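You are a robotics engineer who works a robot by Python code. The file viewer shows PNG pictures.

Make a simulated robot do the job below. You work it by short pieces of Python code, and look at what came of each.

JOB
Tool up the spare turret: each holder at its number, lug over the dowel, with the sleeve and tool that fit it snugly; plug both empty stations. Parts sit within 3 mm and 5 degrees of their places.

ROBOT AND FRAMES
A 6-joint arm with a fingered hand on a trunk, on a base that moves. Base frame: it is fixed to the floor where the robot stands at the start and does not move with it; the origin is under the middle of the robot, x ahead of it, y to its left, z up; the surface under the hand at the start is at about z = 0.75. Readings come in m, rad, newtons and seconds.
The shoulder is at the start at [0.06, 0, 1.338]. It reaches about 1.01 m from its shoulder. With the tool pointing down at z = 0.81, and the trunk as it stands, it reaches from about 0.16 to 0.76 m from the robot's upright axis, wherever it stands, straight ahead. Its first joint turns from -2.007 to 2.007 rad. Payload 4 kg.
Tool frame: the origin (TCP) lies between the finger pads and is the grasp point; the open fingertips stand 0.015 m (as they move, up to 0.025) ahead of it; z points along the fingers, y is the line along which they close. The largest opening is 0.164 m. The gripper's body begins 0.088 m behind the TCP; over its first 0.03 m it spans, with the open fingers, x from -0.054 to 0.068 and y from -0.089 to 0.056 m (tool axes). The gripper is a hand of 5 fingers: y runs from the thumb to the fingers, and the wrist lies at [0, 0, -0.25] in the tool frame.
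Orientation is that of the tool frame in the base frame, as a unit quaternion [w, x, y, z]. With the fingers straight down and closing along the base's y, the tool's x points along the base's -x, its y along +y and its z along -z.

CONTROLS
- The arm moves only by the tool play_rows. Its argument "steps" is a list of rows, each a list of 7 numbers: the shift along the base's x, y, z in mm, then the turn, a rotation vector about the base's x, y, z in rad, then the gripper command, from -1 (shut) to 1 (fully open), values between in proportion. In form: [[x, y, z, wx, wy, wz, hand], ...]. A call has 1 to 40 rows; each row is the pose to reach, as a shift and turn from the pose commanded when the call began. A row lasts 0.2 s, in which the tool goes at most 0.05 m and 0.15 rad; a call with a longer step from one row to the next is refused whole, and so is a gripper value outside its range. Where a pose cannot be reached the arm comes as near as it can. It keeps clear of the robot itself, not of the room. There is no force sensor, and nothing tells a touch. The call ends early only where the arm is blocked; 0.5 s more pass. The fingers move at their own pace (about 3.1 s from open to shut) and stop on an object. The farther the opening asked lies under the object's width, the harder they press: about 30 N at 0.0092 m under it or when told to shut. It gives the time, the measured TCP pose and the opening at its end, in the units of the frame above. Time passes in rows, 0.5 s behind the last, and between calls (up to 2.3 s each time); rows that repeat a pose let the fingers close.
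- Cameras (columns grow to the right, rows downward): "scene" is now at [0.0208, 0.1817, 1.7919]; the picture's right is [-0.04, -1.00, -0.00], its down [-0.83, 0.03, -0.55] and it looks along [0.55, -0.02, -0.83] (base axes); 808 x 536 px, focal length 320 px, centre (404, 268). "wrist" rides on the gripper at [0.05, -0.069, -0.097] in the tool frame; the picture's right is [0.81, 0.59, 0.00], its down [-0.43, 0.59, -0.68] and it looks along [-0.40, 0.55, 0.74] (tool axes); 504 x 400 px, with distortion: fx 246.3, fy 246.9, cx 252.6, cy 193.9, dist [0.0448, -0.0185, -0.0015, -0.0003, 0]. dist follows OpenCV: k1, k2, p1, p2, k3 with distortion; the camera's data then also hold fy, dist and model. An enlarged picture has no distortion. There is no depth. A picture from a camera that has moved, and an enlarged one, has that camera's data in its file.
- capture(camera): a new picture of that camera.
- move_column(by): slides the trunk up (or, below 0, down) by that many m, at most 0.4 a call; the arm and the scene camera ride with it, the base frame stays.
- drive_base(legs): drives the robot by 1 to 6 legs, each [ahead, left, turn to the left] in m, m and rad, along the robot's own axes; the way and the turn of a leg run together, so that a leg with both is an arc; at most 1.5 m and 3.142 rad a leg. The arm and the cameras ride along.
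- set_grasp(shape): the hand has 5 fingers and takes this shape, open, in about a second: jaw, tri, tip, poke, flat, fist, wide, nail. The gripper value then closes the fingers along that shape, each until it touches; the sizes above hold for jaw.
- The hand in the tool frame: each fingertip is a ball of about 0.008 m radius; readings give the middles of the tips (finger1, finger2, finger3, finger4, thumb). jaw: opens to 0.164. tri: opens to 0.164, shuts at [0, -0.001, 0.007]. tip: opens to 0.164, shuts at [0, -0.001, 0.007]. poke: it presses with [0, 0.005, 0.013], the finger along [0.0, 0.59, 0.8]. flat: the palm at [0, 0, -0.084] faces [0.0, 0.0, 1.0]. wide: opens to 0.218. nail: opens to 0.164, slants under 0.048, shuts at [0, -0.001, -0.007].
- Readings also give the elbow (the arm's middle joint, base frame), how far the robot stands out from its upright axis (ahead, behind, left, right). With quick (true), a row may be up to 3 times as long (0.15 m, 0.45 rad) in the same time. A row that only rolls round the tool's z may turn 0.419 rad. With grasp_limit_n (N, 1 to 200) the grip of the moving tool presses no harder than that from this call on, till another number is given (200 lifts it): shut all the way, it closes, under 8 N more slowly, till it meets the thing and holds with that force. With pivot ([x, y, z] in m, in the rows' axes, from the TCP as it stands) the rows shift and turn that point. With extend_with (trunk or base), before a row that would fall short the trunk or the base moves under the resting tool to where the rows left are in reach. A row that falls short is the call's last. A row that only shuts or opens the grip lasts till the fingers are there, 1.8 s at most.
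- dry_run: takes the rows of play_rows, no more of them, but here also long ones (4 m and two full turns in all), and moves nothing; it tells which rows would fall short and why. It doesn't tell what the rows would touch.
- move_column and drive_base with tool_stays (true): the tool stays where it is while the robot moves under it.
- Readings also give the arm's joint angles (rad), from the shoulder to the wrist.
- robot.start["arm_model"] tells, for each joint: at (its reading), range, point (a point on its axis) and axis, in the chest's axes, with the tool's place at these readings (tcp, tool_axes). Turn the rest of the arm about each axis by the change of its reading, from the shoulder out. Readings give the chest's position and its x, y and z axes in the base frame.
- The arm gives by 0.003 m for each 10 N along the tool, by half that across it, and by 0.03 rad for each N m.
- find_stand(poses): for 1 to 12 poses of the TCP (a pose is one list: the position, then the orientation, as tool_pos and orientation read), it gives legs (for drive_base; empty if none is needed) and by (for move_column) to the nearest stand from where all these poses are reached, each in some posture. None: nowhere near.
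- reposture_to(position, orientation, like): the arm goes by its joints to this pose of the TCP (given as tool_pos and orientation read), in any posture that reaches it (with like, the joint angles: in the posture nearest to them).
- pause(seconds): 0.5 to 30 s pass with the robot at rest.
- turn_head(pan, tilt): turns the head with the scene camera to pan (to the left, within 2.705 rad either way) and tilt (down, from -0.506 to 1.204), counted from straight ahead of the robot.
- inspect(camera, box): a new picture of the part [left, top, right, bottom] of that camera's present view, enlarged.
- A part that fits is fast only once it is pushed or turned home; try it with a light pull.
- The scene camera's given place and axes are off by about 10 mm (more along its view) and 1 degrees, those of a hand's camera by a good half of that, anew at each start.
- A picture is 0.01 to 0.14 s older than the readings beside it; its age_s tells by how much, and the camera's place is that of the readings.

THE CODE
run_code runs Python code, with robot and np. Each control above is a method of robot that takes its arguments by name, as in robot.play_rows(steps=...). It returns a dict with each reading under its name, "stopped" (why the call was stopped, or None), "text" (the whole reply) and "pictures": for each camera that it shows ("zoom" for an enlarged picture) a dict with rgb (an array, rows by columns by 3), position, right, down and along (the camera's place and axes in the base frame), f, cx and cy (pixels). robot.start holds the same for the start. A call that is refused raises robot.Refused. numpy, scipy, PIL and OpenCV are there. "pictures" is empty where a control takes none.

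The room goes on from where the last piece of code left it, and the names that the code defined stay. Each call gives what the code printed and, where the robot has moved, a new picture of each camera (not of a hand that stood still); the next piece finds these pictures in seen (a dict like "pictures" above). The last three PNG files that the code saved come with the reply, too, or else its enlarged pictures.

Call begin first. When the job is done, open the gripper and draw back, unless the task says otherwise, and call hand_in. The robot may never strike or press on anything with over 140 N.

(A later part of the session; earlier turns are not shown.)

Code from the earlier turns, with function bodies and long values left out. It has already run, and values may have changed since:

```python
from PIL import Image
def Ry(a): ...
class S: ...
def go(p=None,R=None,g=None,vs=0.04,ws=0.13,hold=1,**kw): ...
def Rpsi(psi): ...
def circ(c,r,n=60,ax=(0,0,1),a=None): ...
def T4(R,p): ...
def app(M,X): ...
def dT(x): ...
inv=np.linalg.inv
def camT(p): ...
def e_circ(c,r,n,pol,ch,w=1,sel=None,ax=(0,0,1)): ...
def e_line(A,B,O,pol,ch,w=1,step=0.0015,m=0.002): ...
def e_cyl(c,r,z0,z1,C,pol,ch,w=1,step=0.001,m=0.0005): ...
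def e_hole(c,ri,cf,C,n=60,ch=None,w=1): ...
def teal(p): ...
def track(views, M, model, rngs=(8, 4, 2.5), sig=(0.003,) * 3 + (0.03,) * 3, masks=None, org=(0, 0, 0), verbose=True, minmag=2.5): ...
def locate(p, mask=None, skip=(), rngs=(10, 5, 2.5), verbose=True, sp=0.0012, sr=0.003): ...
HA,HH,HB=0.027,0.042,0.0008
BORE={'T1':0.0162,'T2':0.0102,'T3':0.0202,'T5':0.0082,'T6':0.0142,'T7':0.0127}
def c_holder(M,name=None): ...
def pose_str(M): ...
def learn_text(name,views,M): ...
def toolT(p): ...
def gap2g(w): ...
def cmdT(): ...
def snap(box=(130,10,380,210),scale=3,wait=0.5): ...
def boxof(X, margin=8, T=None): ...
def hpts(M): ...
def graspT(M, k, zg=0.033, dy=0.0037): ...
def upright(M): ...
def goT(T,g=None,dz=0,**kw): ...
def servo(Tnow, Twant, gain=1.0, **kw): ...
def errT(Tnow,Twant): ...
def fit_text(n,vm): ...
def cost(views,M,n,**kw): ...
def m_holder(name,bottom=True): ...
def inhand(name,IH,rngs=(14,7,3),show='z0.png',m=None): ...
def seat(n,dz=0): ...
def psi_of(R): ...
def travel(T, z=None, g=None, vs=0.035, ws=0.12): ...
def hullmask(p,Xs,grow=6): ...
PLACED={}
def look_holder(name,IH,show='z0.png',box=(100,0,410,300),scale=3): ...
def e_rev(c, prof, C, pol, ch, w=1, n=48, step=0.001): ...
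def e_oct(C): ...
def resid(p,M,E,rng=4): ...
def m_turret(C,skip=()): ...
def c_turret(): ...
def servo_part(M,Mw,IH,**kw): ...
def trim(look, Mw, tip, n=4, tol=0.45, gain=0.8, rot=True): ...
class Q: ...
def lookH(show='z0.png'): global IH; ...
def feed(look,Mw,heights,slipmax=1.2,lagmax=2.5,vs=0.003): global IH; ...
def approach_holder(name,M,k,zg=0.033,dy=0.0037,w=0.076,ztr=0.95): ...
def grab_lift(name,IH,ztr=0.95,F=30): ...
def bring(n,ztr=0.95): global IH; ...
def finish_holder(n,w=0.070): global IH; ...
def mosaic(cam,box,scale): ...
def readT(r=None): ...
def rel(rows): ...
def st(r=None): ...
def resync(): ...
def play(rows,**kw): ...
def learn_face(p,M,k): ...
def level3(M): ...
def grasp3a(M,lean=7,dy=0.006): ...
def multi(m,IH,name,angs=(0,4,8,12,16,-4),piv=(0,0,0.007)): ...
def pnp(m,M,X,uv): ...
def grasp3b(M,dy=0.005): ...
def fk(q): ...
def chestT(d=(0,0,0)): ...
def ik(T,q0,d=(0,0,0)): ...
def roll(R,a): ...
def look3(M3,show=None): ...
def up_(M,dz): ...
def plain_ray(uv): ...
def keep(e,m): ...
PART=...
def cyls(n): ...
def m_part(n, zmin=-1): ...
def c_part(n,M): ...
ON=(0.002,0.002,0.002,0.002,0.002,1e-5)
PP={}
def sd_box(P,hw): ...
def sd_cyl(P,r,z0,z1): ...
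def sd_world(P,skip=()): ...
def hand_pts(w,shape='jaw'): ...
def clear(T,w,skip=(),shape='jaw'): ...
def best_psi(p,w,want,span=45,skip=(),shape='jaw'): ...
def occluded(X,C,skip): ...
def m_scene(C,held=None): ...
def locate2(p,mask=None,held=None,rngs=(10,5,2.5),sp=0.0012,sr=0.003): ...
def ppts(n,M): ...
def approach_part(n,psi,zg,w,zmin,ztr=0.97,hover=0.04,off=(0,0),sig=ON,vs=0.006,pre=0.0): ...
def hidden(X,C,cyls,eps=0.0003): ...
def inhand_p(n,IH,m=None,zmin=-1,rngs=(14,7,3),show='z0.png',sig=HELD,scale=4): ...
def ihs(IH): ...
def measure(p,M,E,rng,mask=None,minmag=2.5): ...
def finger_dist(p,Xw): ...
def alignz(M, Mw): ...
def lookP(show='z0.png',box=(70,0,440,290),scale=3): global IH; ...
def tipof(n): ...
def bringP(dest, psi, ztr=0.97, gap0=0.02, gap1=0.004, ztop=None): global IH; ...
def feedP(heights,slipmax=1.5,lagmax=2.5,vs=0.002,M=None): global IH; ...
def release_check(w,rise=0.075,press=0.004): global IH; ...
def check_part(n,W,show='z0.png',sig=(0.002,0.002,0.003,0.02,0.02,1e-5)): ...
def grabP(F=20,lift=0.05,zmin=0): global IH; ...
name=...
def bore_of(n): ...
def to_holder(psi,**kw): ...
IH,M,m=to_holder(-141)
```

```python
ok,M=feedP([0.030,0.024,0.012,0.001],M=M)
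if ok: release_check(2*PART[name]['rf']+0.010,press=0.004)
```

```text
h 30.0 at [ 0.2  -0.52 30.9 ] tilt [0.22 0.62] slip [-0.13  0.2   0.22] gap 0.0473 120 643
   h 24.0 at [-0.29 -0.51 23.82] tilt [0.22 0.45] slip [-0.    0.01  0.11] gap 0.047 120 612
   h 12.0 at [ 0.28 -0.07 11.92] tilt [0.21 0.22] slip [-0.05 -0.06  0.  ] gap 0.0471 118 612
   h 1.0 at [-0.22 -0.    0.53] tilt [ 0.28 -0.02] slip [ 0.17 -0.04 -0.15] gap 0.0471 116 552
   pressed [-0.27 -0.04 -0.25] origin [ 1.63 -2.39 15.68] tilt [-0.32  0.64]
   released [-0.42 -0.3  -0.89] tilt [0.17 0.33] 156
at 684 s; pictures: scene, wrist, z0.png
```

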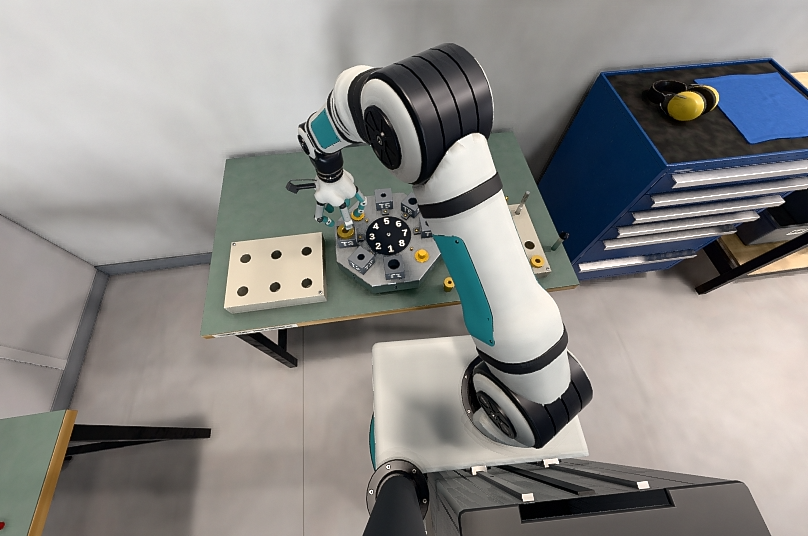

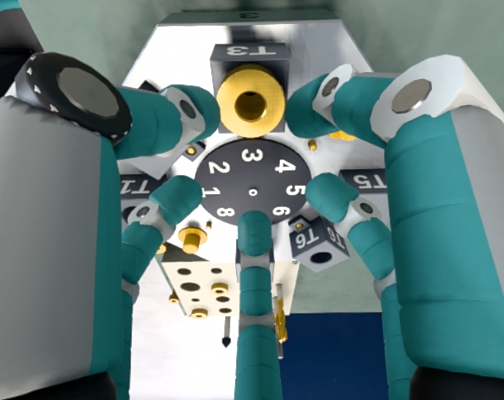

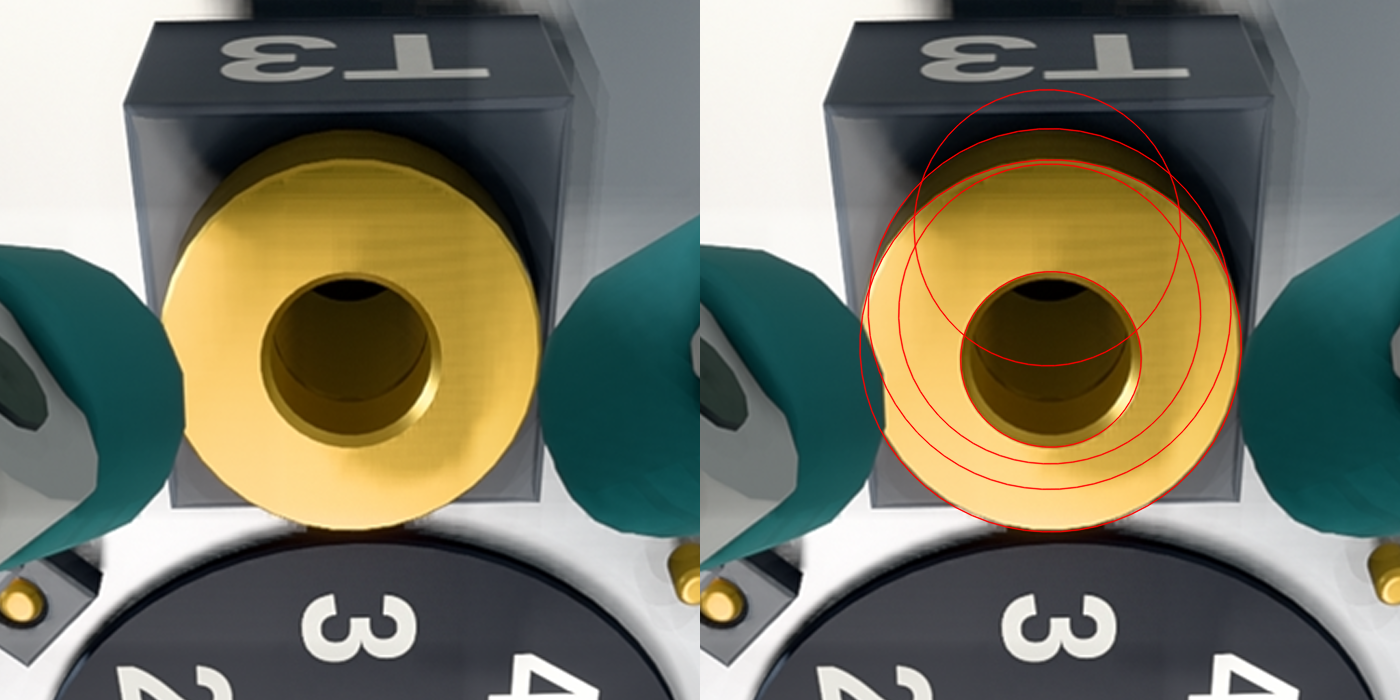

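```python
def pick_sleeve(want=-50,F=22):
    global IH
    w=2*PART[name]['rf']+0.012; psi=best_psi(PP[name][:3,3]+[0,0,0.016],w,want,skip=[name,'rack'])
    IH=approach_part(name,psi,0.0090,w,0,hover=0.06,pre=0.001)
    if IH is None or S.stopped: return False
    if IH[2,3]>0.0163: go(S.p-[0,0,IH[2,3]-0.0158]); IH[2,3]=0.0163
    grabP(F=F,lift=0.06); return abs(S.last['finger_gap']-2*PART[name]['rf'])<0.007
name='sE'
if pick_sleeve(): IH,M,m=to_holder(-51); st()
```

```text
psi -50 clearance 29.3 mm to t6
  fit n 148 inl 140 med 0.21 d [-0.84  0.48  2.2 ] [-0.01  0.01 -0.  ] sd [0.16 0.06 0.33] [0.11 0.11 0.  ]
   sE [ 0.4812 -0.4123  0.7935] hand err (array([ 1.1 , -1.65, 58.18]), array([-0.07, -0.11,  0.07]))
  fit n 197 inl 188 med 0.27 d [ 0.25 -0.47 -0.43] [-0.01  0.04  0.  ] sd [0.1  0.04 0.14] [0.11 0.11 0.  ]
   sE [ 0.4815 -0.4128  0.7931] hand err (array([-0.05, -0.11,  2.54]), array([0.02, 0.08, 0.02]))
  fit n 197 inl 183 med 0.27 d [ 0.22 -0.38 -0.44] [-0.    0.02  0.  ] sd [0.1  0.04 0.14] [0.11 0.11 0.  ]
   sE [ 0.4817 -0.4132  0.7927] hand err (array([-0.21, -0.33,  0.63]), array([ 0.06, -0.02,  0.04]))
  before origin [ 0.11  0.36 16.3 ] tilt [-0.    0.14]
  gap 0.0357 [[21.5, -6.2, 6.3], [14.5, 19.1, 6.1], [-14.1, 21.1, 6.0], [-24.1, -8.8, 6.2], [0.2, -25.0, 5.9]]
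  fit n 137 inl 121 med 0.25 d [ 0.74 -0.36  0.88] [ 0.55  0.03 -0.  ] sd [0.14 0.05 0.17] [0.25 0.15 0.  ]
  lifted origin [-0.57  0.75 15.42] tilt [-0.44 -0.19] gap 0.0357
  clearance (np.float64(0.02354585999108425), 'T2')
  (array([-0.42, -1.14,  0.3 ]), array([-0.43,  0.45, -0.03])) origin [-0.65  0.91 15.25] tilt [-0.3   0.04] 126 600
   >> tip err [ 1.24 -0.12  2.55] rot [-0.43 -0.17 -0.04]
   >> tip err [1.09 0.4  1.74] rot [-0.07 -0.16 -0.05]
   >> tip err [-0.58  0.5   0.63] rot [-0.28 -0.09 -0.04]
   >> tip err [-0.81 -0.43 -0.29] rot [-0.29 -0.09 -0.05]
   >> tip err [-0.02 -0.5   0.14] rot [-0.3  -0.01 -0.05]
   >> tip err [ 0.05  0.5  -0.07] rot [-0.28 -0.11 -0.05]
  origin [-0.67  1.16 15.38] tilt [0.22 0.49] 128 535
t 714.7 cmd [0.471  0.03   0.9192] read-cmd [-0.45 -0.74  1.36] [-0.01  0.33 -0.06] gap 0.0352 q [-0.405, 0.449, 0.0, 2.208, 0.007, 0.476, -0.284]
at 715 s; pictures: scene, wrist, z1.png, z0.png
```

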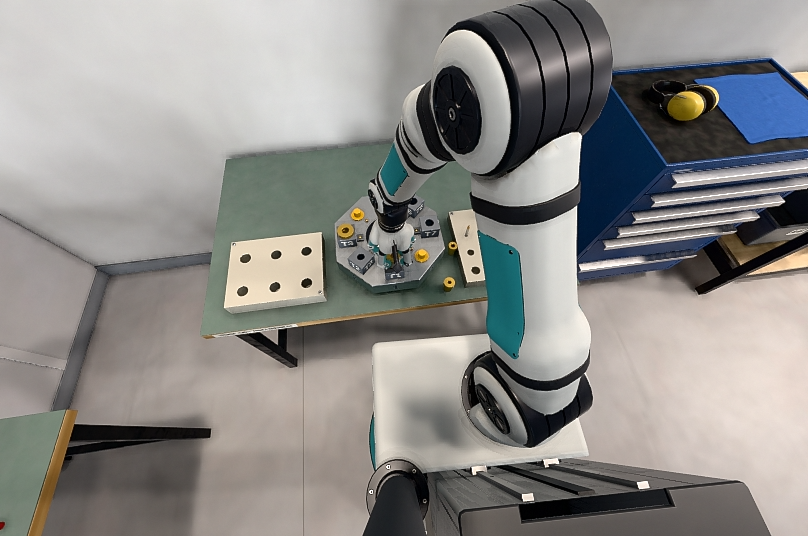

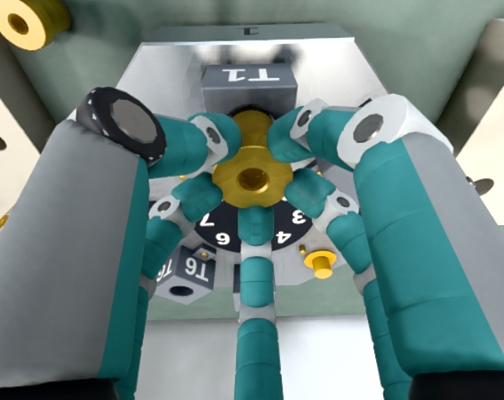

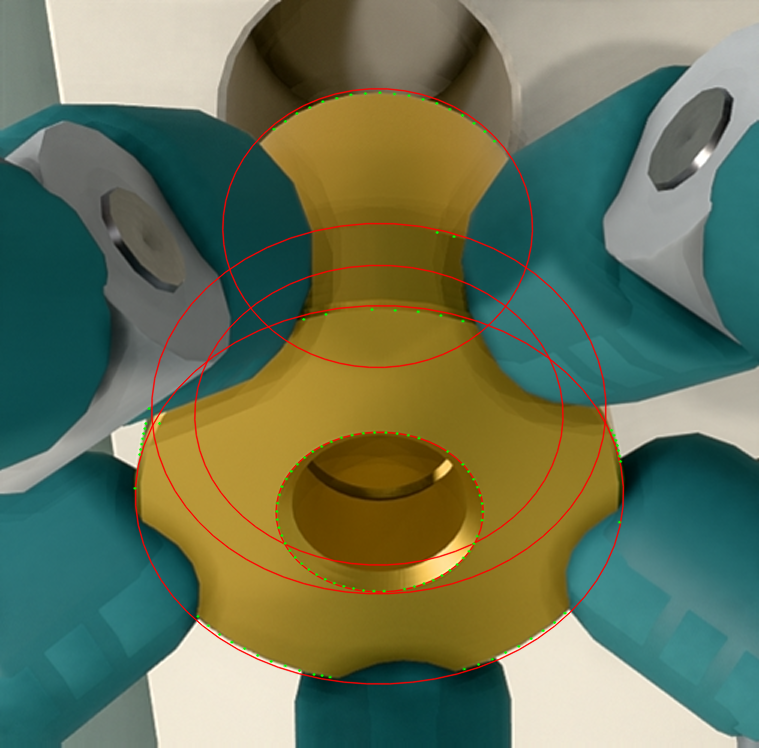

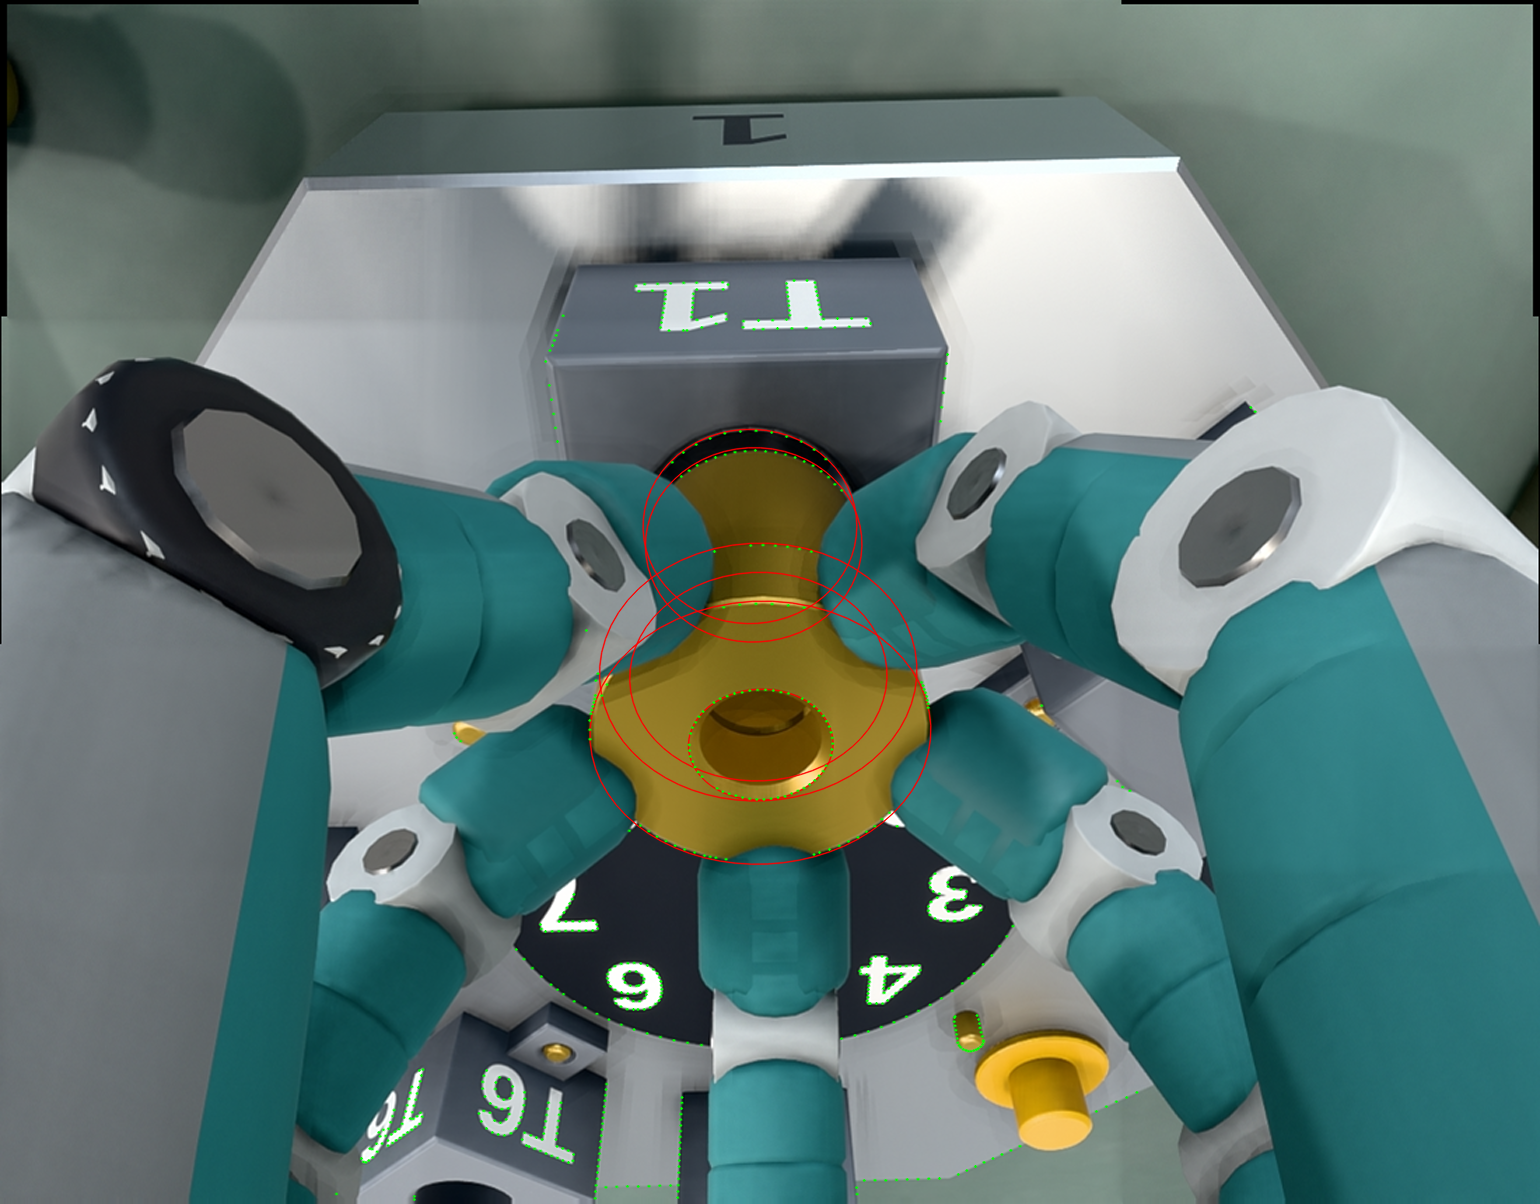

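```python
def seat_sleeve(M):
    ok,M=feedP([0.030,0.024,0.012,0.001],M=M)
    if ok: release_check(2*PART[name]['rf']+0.010,press=0.004); Image.open('z0.png').save('z2.png')
    return ok
if seat_sleeve(M):
    name='sF'
    if pick_sleeve(-20): IH,M,m=to_holder(60); st()
```

```text
h 30.0 at [-0.06  0.15 30.14] tilt [0.75 0.24] slip [ 0.16 -0.08  0.02] gap 0.0352 110 542
   h 24.0 at [-0.57  0.14 24.19] tilt [0.77 0.38] slip [ 0.12 -0.19 -0.32] gap 0.0352 112 554
   h 12.0 at [-0.66  0.05 11.24] tilt [1.24 0.2 ] slip [ 0.25 -0.24 -0.19] gap 0.0352 113 486
   h 1.0 at [-0.67 -0.04  1.15] tilt [0.89 0.27] slip [ 0.07 -0.03 -0.06] gap 0.0357 108 457
   pressed [-0.73 -0.    1.16] origin [-0.14  0.67 14.47] tilt [-0.32  1.02]
   released [-0.42  0.06  1.49] tilt [ 0.14 -0.1 ] 145
  psi -14 clearance 13.7 mm to t2
  fit n 155 inl 133 med 0.20 d [ 0.16  0.68 -0.45] [-0.01  0.01  0.  ] sd [0.13 0.12 0.34] [0.11 0.11 0.  ]
   sF [ 0.5386 -0.2805  0.7912] hand err (array([ 0.72, -2.66, 61.04]), array([ 0.12,  0.  , -0.13]))
  fit n 174 inl 164 med 0.22 d [ 0.27  0.22 -0.11] [-0. -0. -0.] sd [0.09 0.09 0.16] [0.11 0.11 0.  ]
   sF [ 0.5389 -0.2803  0.7911] hand err (array([0.15, 1.73, 1.56]), array([ 0.06, -0.06, -0.04]))
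  fit n 178 inl 164 med 0.25 d [-1.41  0.01  0.27] [ 0.   -0.01 -0.  ] sd [0.09 0.09 0.16] [0.11 0.11 0.  ]
   sF [ 0.5375 -0.2803  0.7914] hand err (array([-0.22,  0.66,  0.77]), array([ 0.13, -0.07,  0.07]))
  before origin [-0.36 -0.63 16.3 ] tilt [-0.04  0.15]
  gap 0.0426 [[22.0, -7.0, 3.0], [13.3, 16.6, 3.5], [-12.3, 18.9, 2.8], [-22.0, -7.1, 4.4], [0.5, -24.4, 4.1]]
  fit n 142 inl 119 med 0.26 d [-0.65  0.53  2.2 ] [0.22 0.41 0.  ] sd [0.12 0.1  0.18] [0.2  0.19 0.  ]
  lifted origin [ 0.46 -0.24 14.11] tilt [-0.49  0.03] gap 0.0427
  clearance (np.float64(0.022447427539248055), 'T7')
  (array([ 1.92, -0.1 ,  1.07]), array([-0.17, -0.3 , -0.04])) origin [ 0.24 -0.53 14.06] tilt [-0.44  0.29] 126 588
   >> tip err [-0.44 -0.48  0.51] rot [-0.05  0.22 -0.03]
   >> tip err [-0.48 -0.46  0.78] rot [-0.08  0.24 -0.03]
   >> tip err [ 0.47  0.54 -0.04] rot [-0.05  0.22 -0.05]
   >> tip err [ 0.45  0.54 -0.08] rot [-0.04  0.25 -0.05]
   >> tip err [ 0.37 -0.44  0.18] rot [-0.02  0.27 -0.03]
   >> tip err [-0.7  -0.24  0.51] rot [-0.03  0.25 -0.03]
  origin [ 0.28 -0.6  13.99] tilt [-0.32  0.26] 121 525
t 760.4 cmd [ 0.6878 -0.0461  0.9189] read-cmd [ 0.27 -2.46 -0.26] [-0.27  0.24 -0.03] gap 0.0429 q [-0.143, 0.817, 0.0, 1.518, 0.01, 0.808, -2.485]
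at 760 s; pictures: scene, wrist, z2.png, z1.png, z0.png
```

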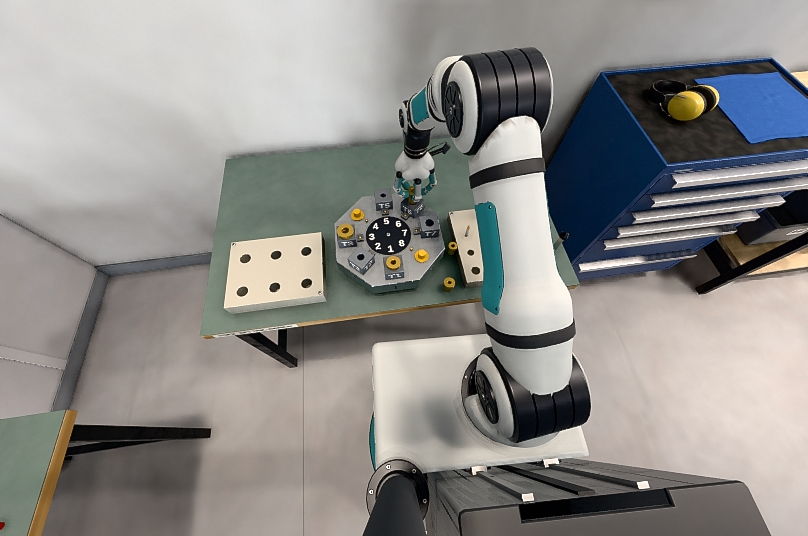

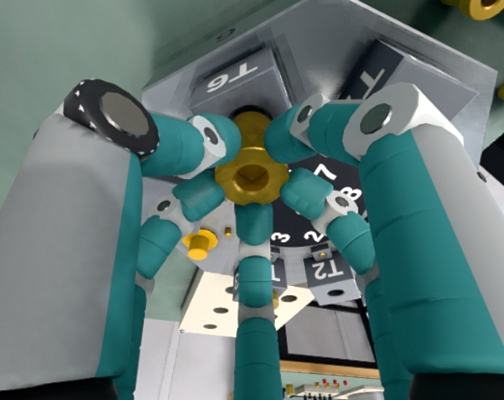

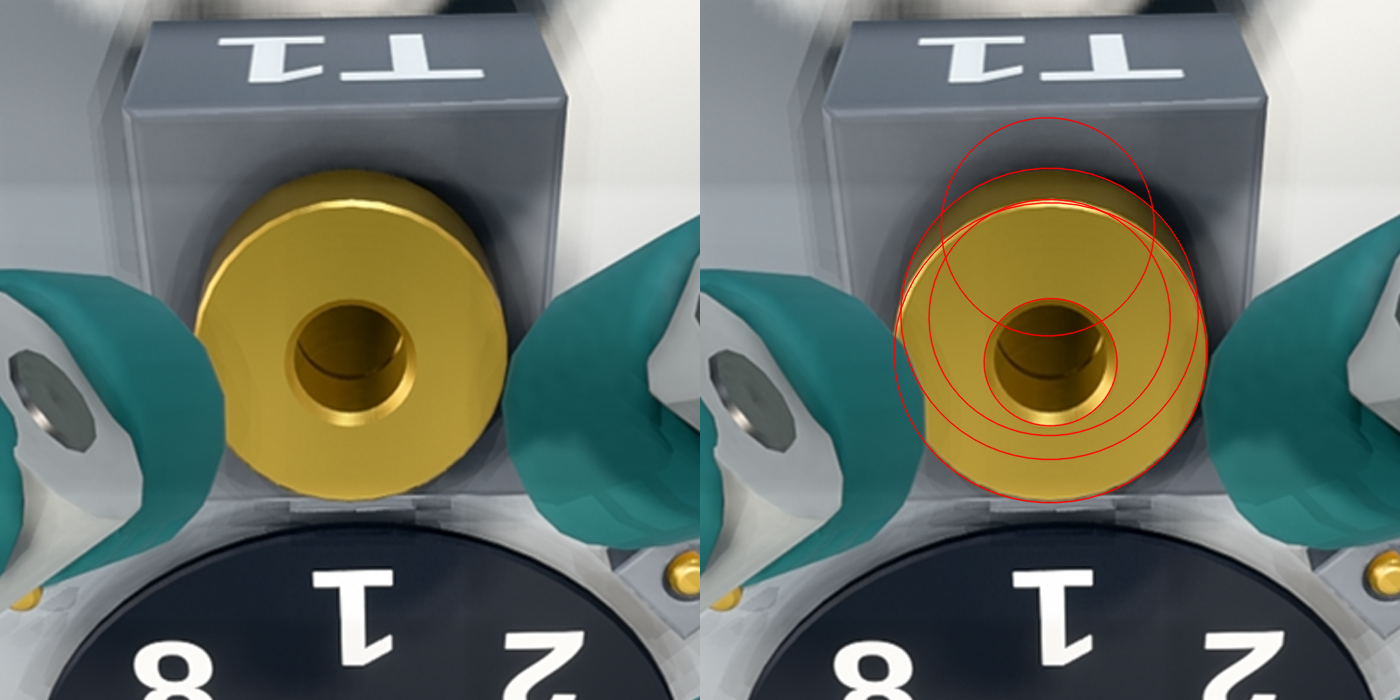

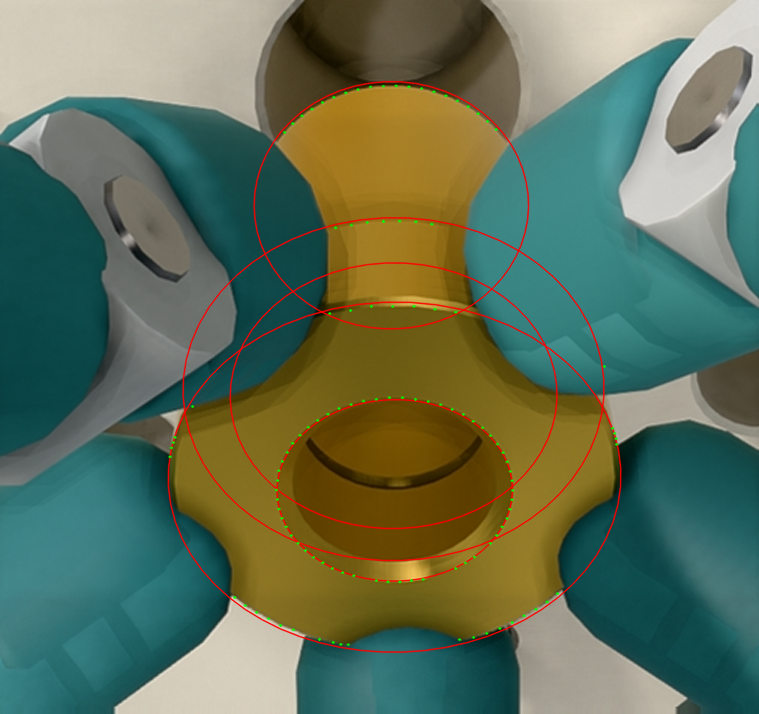

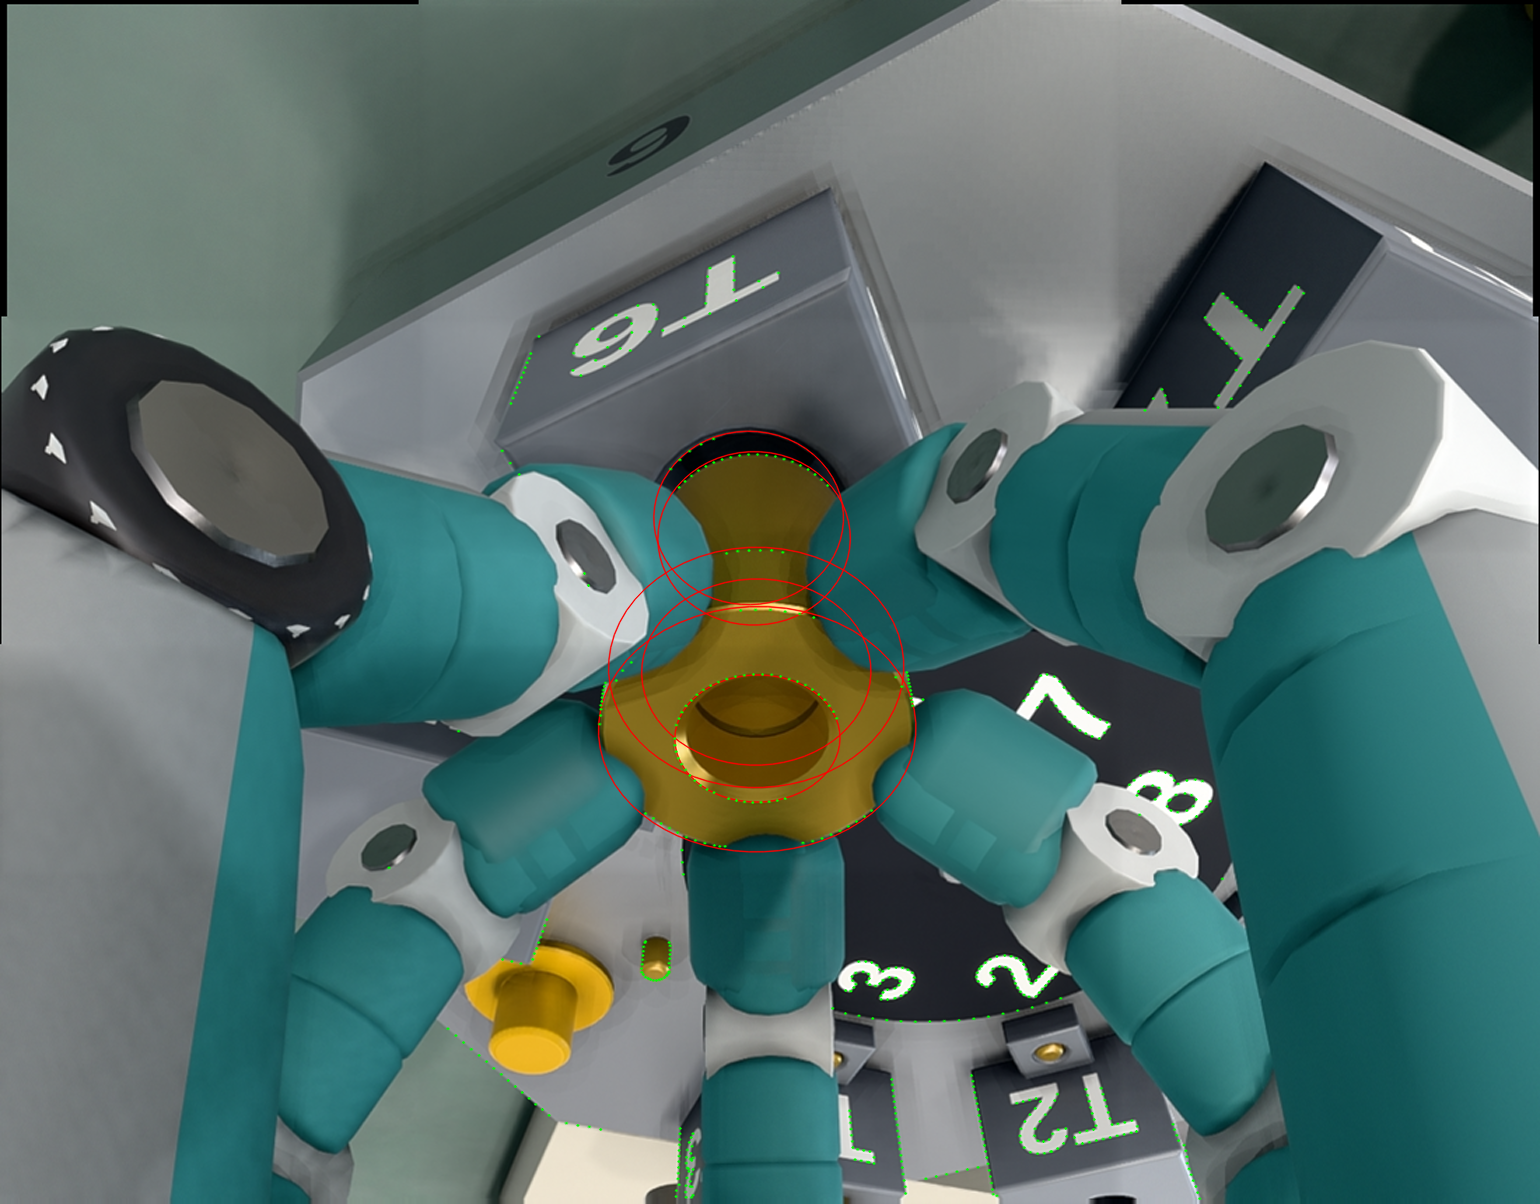

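```python
if seat_sleeve(M):
    name='sA'; w=0.044; psi=best_psi(PP[name][:3,3]+[0,0,0.015],w,-40,skip=[name])
    IH=approach_part(name,psi,0.0080,w,-1,hover=0.06); st()
```

```text
h 30.0 at [ 0.24 -0.16 30.16] tilt [ 0.82 -0.2 ] slip [-0.1  -0.07  0.09] gap 0.0429 103 477
   h 24.0 at [ 0.01  0.15 23.96] tilt [ 1.03 -0.37] slip [-0.1   0.27  0.31] gap 0.0429 97 474
   h 12.0 at [-0.03 -0.21 11.81] tilt [ 0.27 -0.41] slip [ 0.1  -0.28 -0.29] gap 0.0429 100 367
   h 1.0 at [ 0.3  -0.43  1.37] tilt [ 0.17 -0.06] slip [ 0.08 -0.05 -0.04] gap 0.0428 102 321
   pressed [ 0.23 -0.38  0.21] origin [ 0.28 -0.7  13.79] tilt [-0.42  0.65]
   released [ 0.16  0.28 -0.62] tilt [ 0.34 -0.93] 156
  psi -43 clearance 12.3 mm to tur
  fit n 179 inl 158 med 0.25 d [-0.56  0.48  1.05] [ 0.   -0.02  0.  ] sd [0.16 0.06 0.35] [0.09 0.1  0.  ]
   sA [ 0.4356 -0.1337  0.7846] hand err (array([ 1.21, -1.73, 59.94]), array([ 0.06,  0.03, -0.02]))
  fit n 236 inl 200 med 0.42 d [ 0.3  -0.01 -0.94] [-0.04 -0.01 -0.  ] sd [0.11 0.04 0.15] [0.09 0.09 0.  ]
   sA [ 0.4359 -0.1337  0.7837] hand err (array([ 0.24, -0.28, -1.27]), array([0.03, 0.06, 0.06]))
  fit n 232 inl 196 med 0.31 d [ 0.06 -0.11 -0.02] [-0.04  0.01  0.  ] sd [0.11 0.04 0.16] [0.08 0.09 0.  ]
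   sA [ 0.4359 -0.1338  0.7836] hand err (array([0.02, 0.49, 0.02]), array([0.12, 0.1 , 0.06]))
t 785.8 cmd [ 0.4347 -0.1322  0.7996] read-cmd [ 0.26 -2.11 -0.12] [ 0.11  0.14 -0.09] gap 0.0426 q [-0.002, 0.723, 0.0, 2.311, 0.021, 0.108, -0.841]
at 786 s; pictures: scene, wrist, z2.png, z0.png
```

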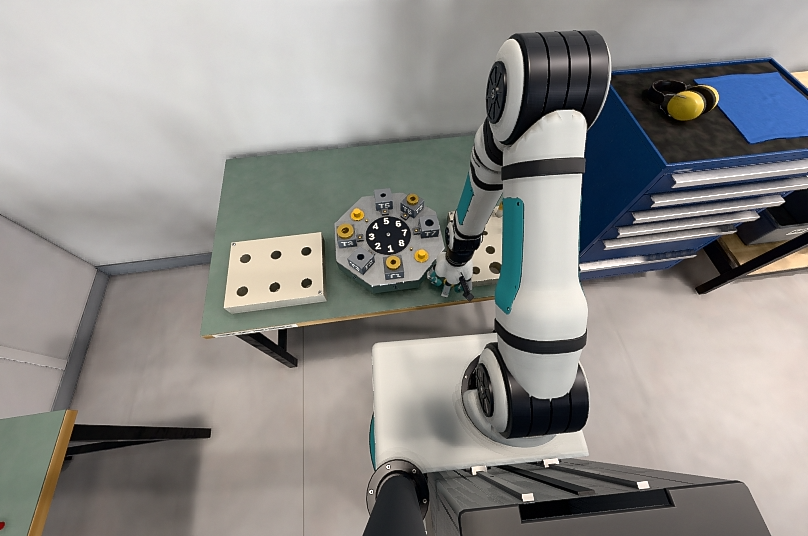

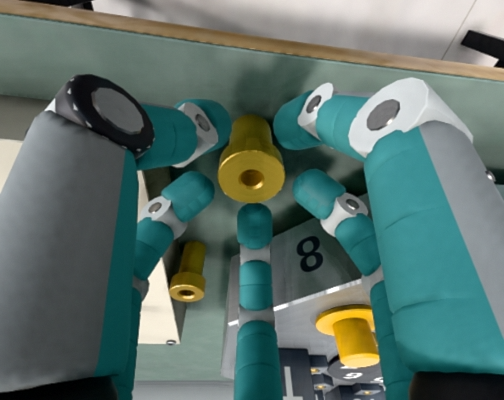

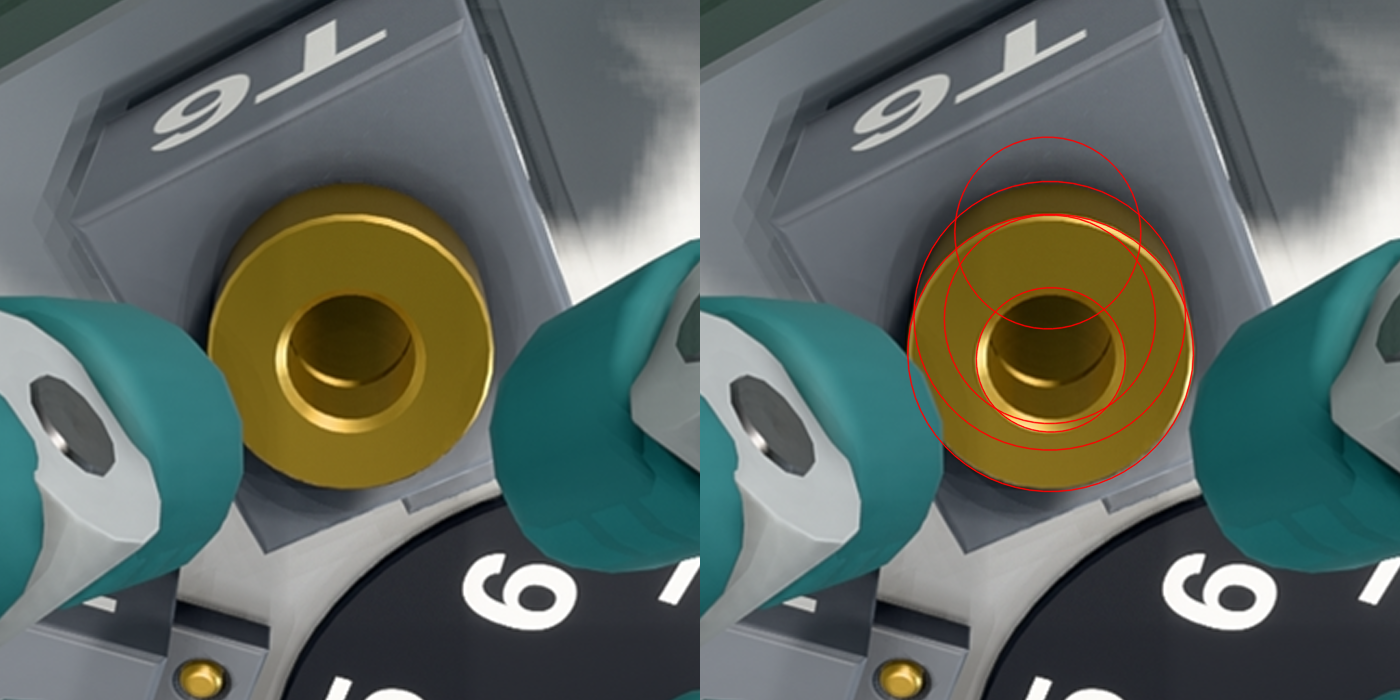

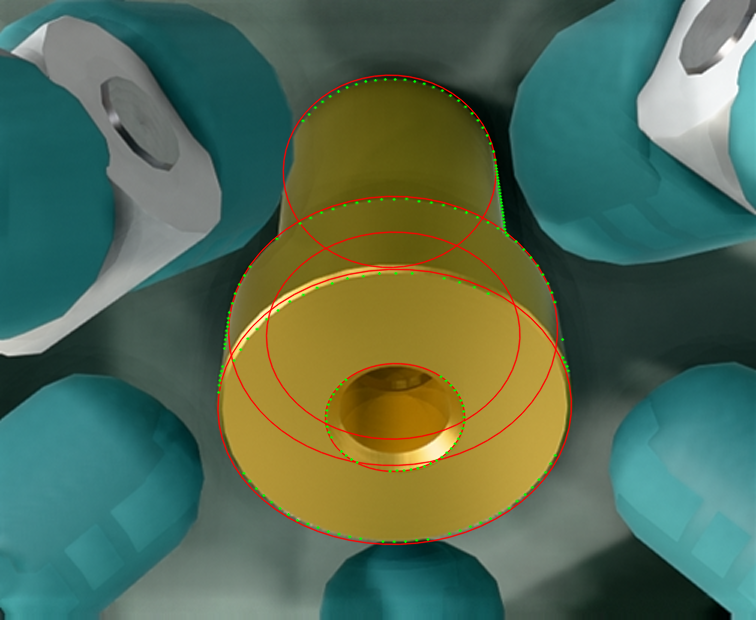

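```python
go(S.p+[0,0,0.0006]); IH[2,3]+=0.0006; grabP(F=20,lift=0.06)
if abs(S.last['finger_gap']-0.032)<0.008: IH,M,m=to_holder(39); st()
```

```text
before origin [-0.36 -0.38 15.62] tilt [0.15 0.12]
  gap 0.0281 [[17.0, -5.6, 5.3], [11.3, 16.5, 5.3], [-13.4, 17.7, 5.7], [-22.3, -6.8, 6.4], [0.4, -20.4, 5.6]]
  fit n 115 inl 103 med 0.25 d [1.08 0.38 0.56] [0.79 0.89 0.  ] sd [0.21 0.06 0.25] [0.25 0.2  0.  ]
  lifted origin [-0.71  0.63 15.07] tilt [-1.04  0.14] gap 0.0286
  clearance (np.float64(0.026855434916240324), 'T6')
  (array([ 1.28, -0.42,  1.01]), array([-0.04, -0.01,  0.12])) origin [-0.68  0.49 15.09] tilt [-0.67  0.  ] 106 532
   >> tip err [ 0.14 -0.05  1.72] rot [ 0.11 -0.54  0.11]
  origin [-0.65  0.58 15.07] tilt [-0.26  0.31] 107 544
t 798.9 cmd [ 0.6023 -0.0892  0.9209] read-cmd [-0.05 -1.5   1.72] [-0.36  0.14  0.26] gap 0.0285 q [-0.082, 0.621, 0.0, 1.88, 0.014, 0.628, -2.185]
at 799 s; pictures: scene, wrist, z1.png, z0.png
```

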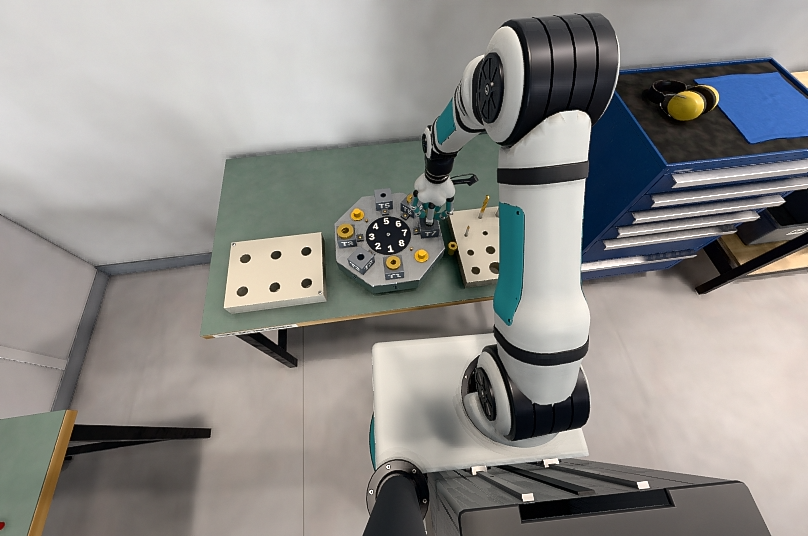

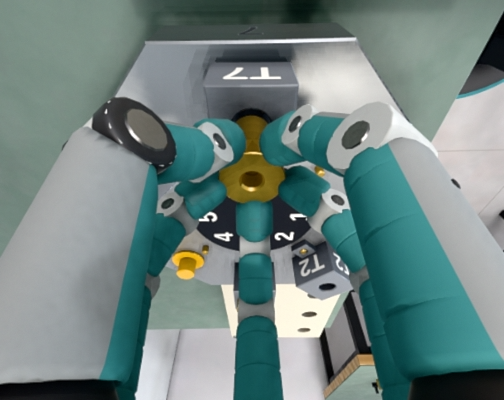

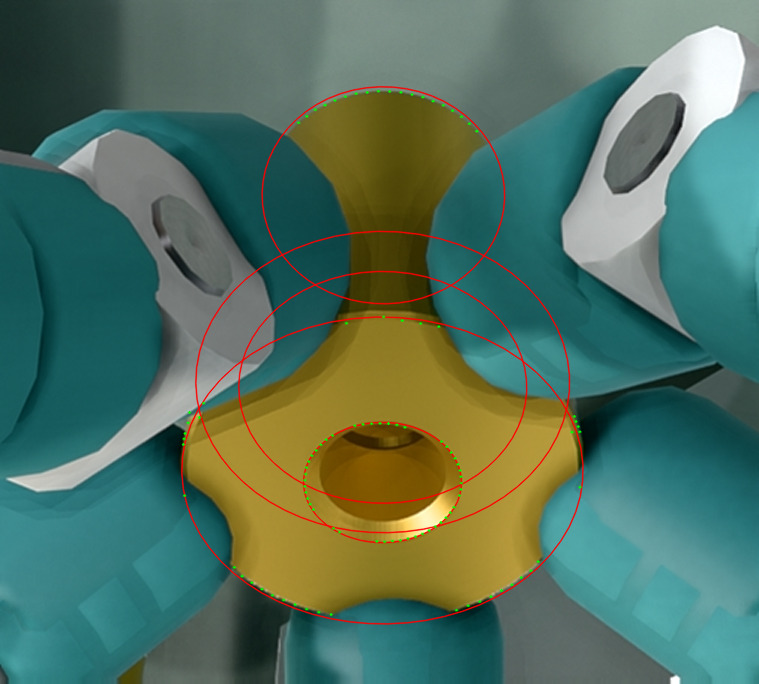

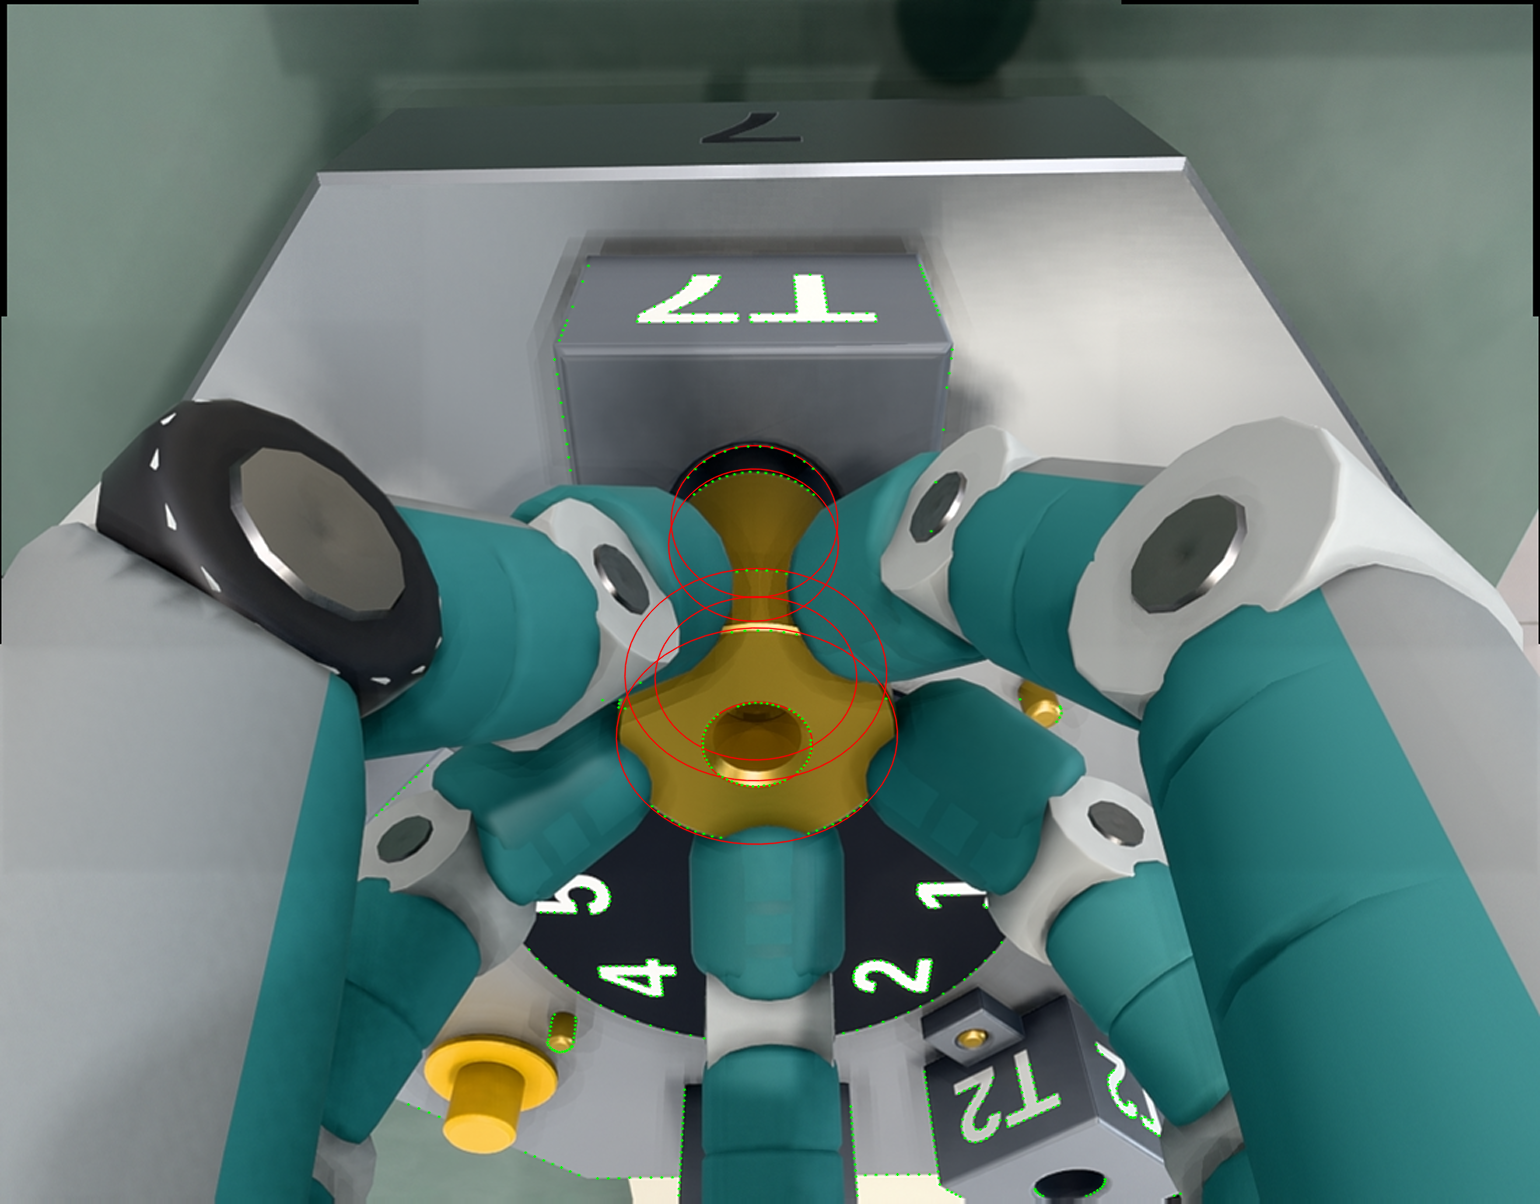

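```python
if seat_sleeve(M):
    travel(T4(Rpsi(21.35),[0.45,-0.33,0.95]),z=0.97)
    robot.set_grasp(shape='tri'); S.g=1
    for w in (0.033,0.02,0.014,0.008,0.003):
        go(g=gap2g(w),hold=12); print(w,S.last['finger_gap'],np.round(np.array(S.last['fingertips'])*1000,1).tolist())
    go(g=gap2g(0.033),hold=4)
    for off in (0.004,0.005,0.006):
        u=np.array([np.cos(np.radians(3.35)),np.sin(np.radians(3.35)),0])
        print(off,clear(T4(Rpsi(21.35),PP['sC'][:3,3]-u*off+[0,0,0.016]),0.033,skip=['sC'],shape='tri'),clear(T4(Rpsi(21.35),PP['sC'][:3,3]-u*off+[0,0,0.016]),0.033,skip=['rack'],shape='tri'))
```

```text
h 30.0 at [ 0.06 -0.16 29.63] tilt [-0.33  0.13] slip [0.03 0.05 0.1 ] gap 0.0285 91 518
   h 24.0 at [ 0.03 -0.33 23.39] tilt [-0.57  0.33] slip [ 0.07 -0.23 -0.16] gap 0.0285 91 522
   h 12.0 at [ 0.11 -0.43 12.46] tilt [-0.37  0.67] slip [ 0.24 -0.19 -0.24] gap 0.0285 97 505
   h 1.0 at [ 0.18 -0.27  1.56] tilt [-0.19  0.54] slip [0.05 0.06 0.08] gap 0.0285 95 481
   pressed [ 0.17 -0.24  0.67] origin [-0.32  0.45 14.71] tilt [-1.17  0.56]
   released [-0.22 -0.98  1.68] tilt [ 0.04 -0.22] 142
0.033 0.0344 [[111.1, -35.5, -8.6], [14.9, 20.5, 6.4], [-14.9, 20.1, 6.0], [-113.6, -37.0, -10.5], [-0.4, -24.2, 6.3]]
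0.02 0.0207 [[112.2, -37.3, -11.5], [12.0, 14.2, 7.2], [-10.8, 13.8, 7.0], [-111.1, -36.4, -9.3], [0.3, -17.8, 5.8]]
0.014 0.014 [[112.2, -37.3, -11.5], [9.1, 11.6, 6.2], [-8.6, 10.3, 6.7], [-112.0, -35.9, -10.8], [-0.1, -14.7, 6.7]]
0.008 0.0086 [[112.8, -36.3, -11.2], [6.3, 9.1, 5.6], [-7.9, 8.2, 6.0], [-113.3, -36.6, -11.1], [0.8, -11.5, 5.6]]
0.003 0.0 [[89.6, -28.3, 5.0], [6.0, 5.1, 8.8], [-6.0, 4.4, 9.0], [-87.8, -29.5, 4.3], [0.8, -2.6, 5.0]]
0.004 (np.float64(0.0007505557237513644), 'rack') (np.float64(0.003971308043837489), 'sC')
0.005 (np.float64(0.0017446058031733505), 'rack') (np.float64(0.0038407874489016954), 'sC')
0.006 (np.float64(0.0027153103375192056), 'rack') (np.float64(0.003752397507434356), 'sC')
at 840 s; pictures: scene, wrist, z0.png, z2.png
```

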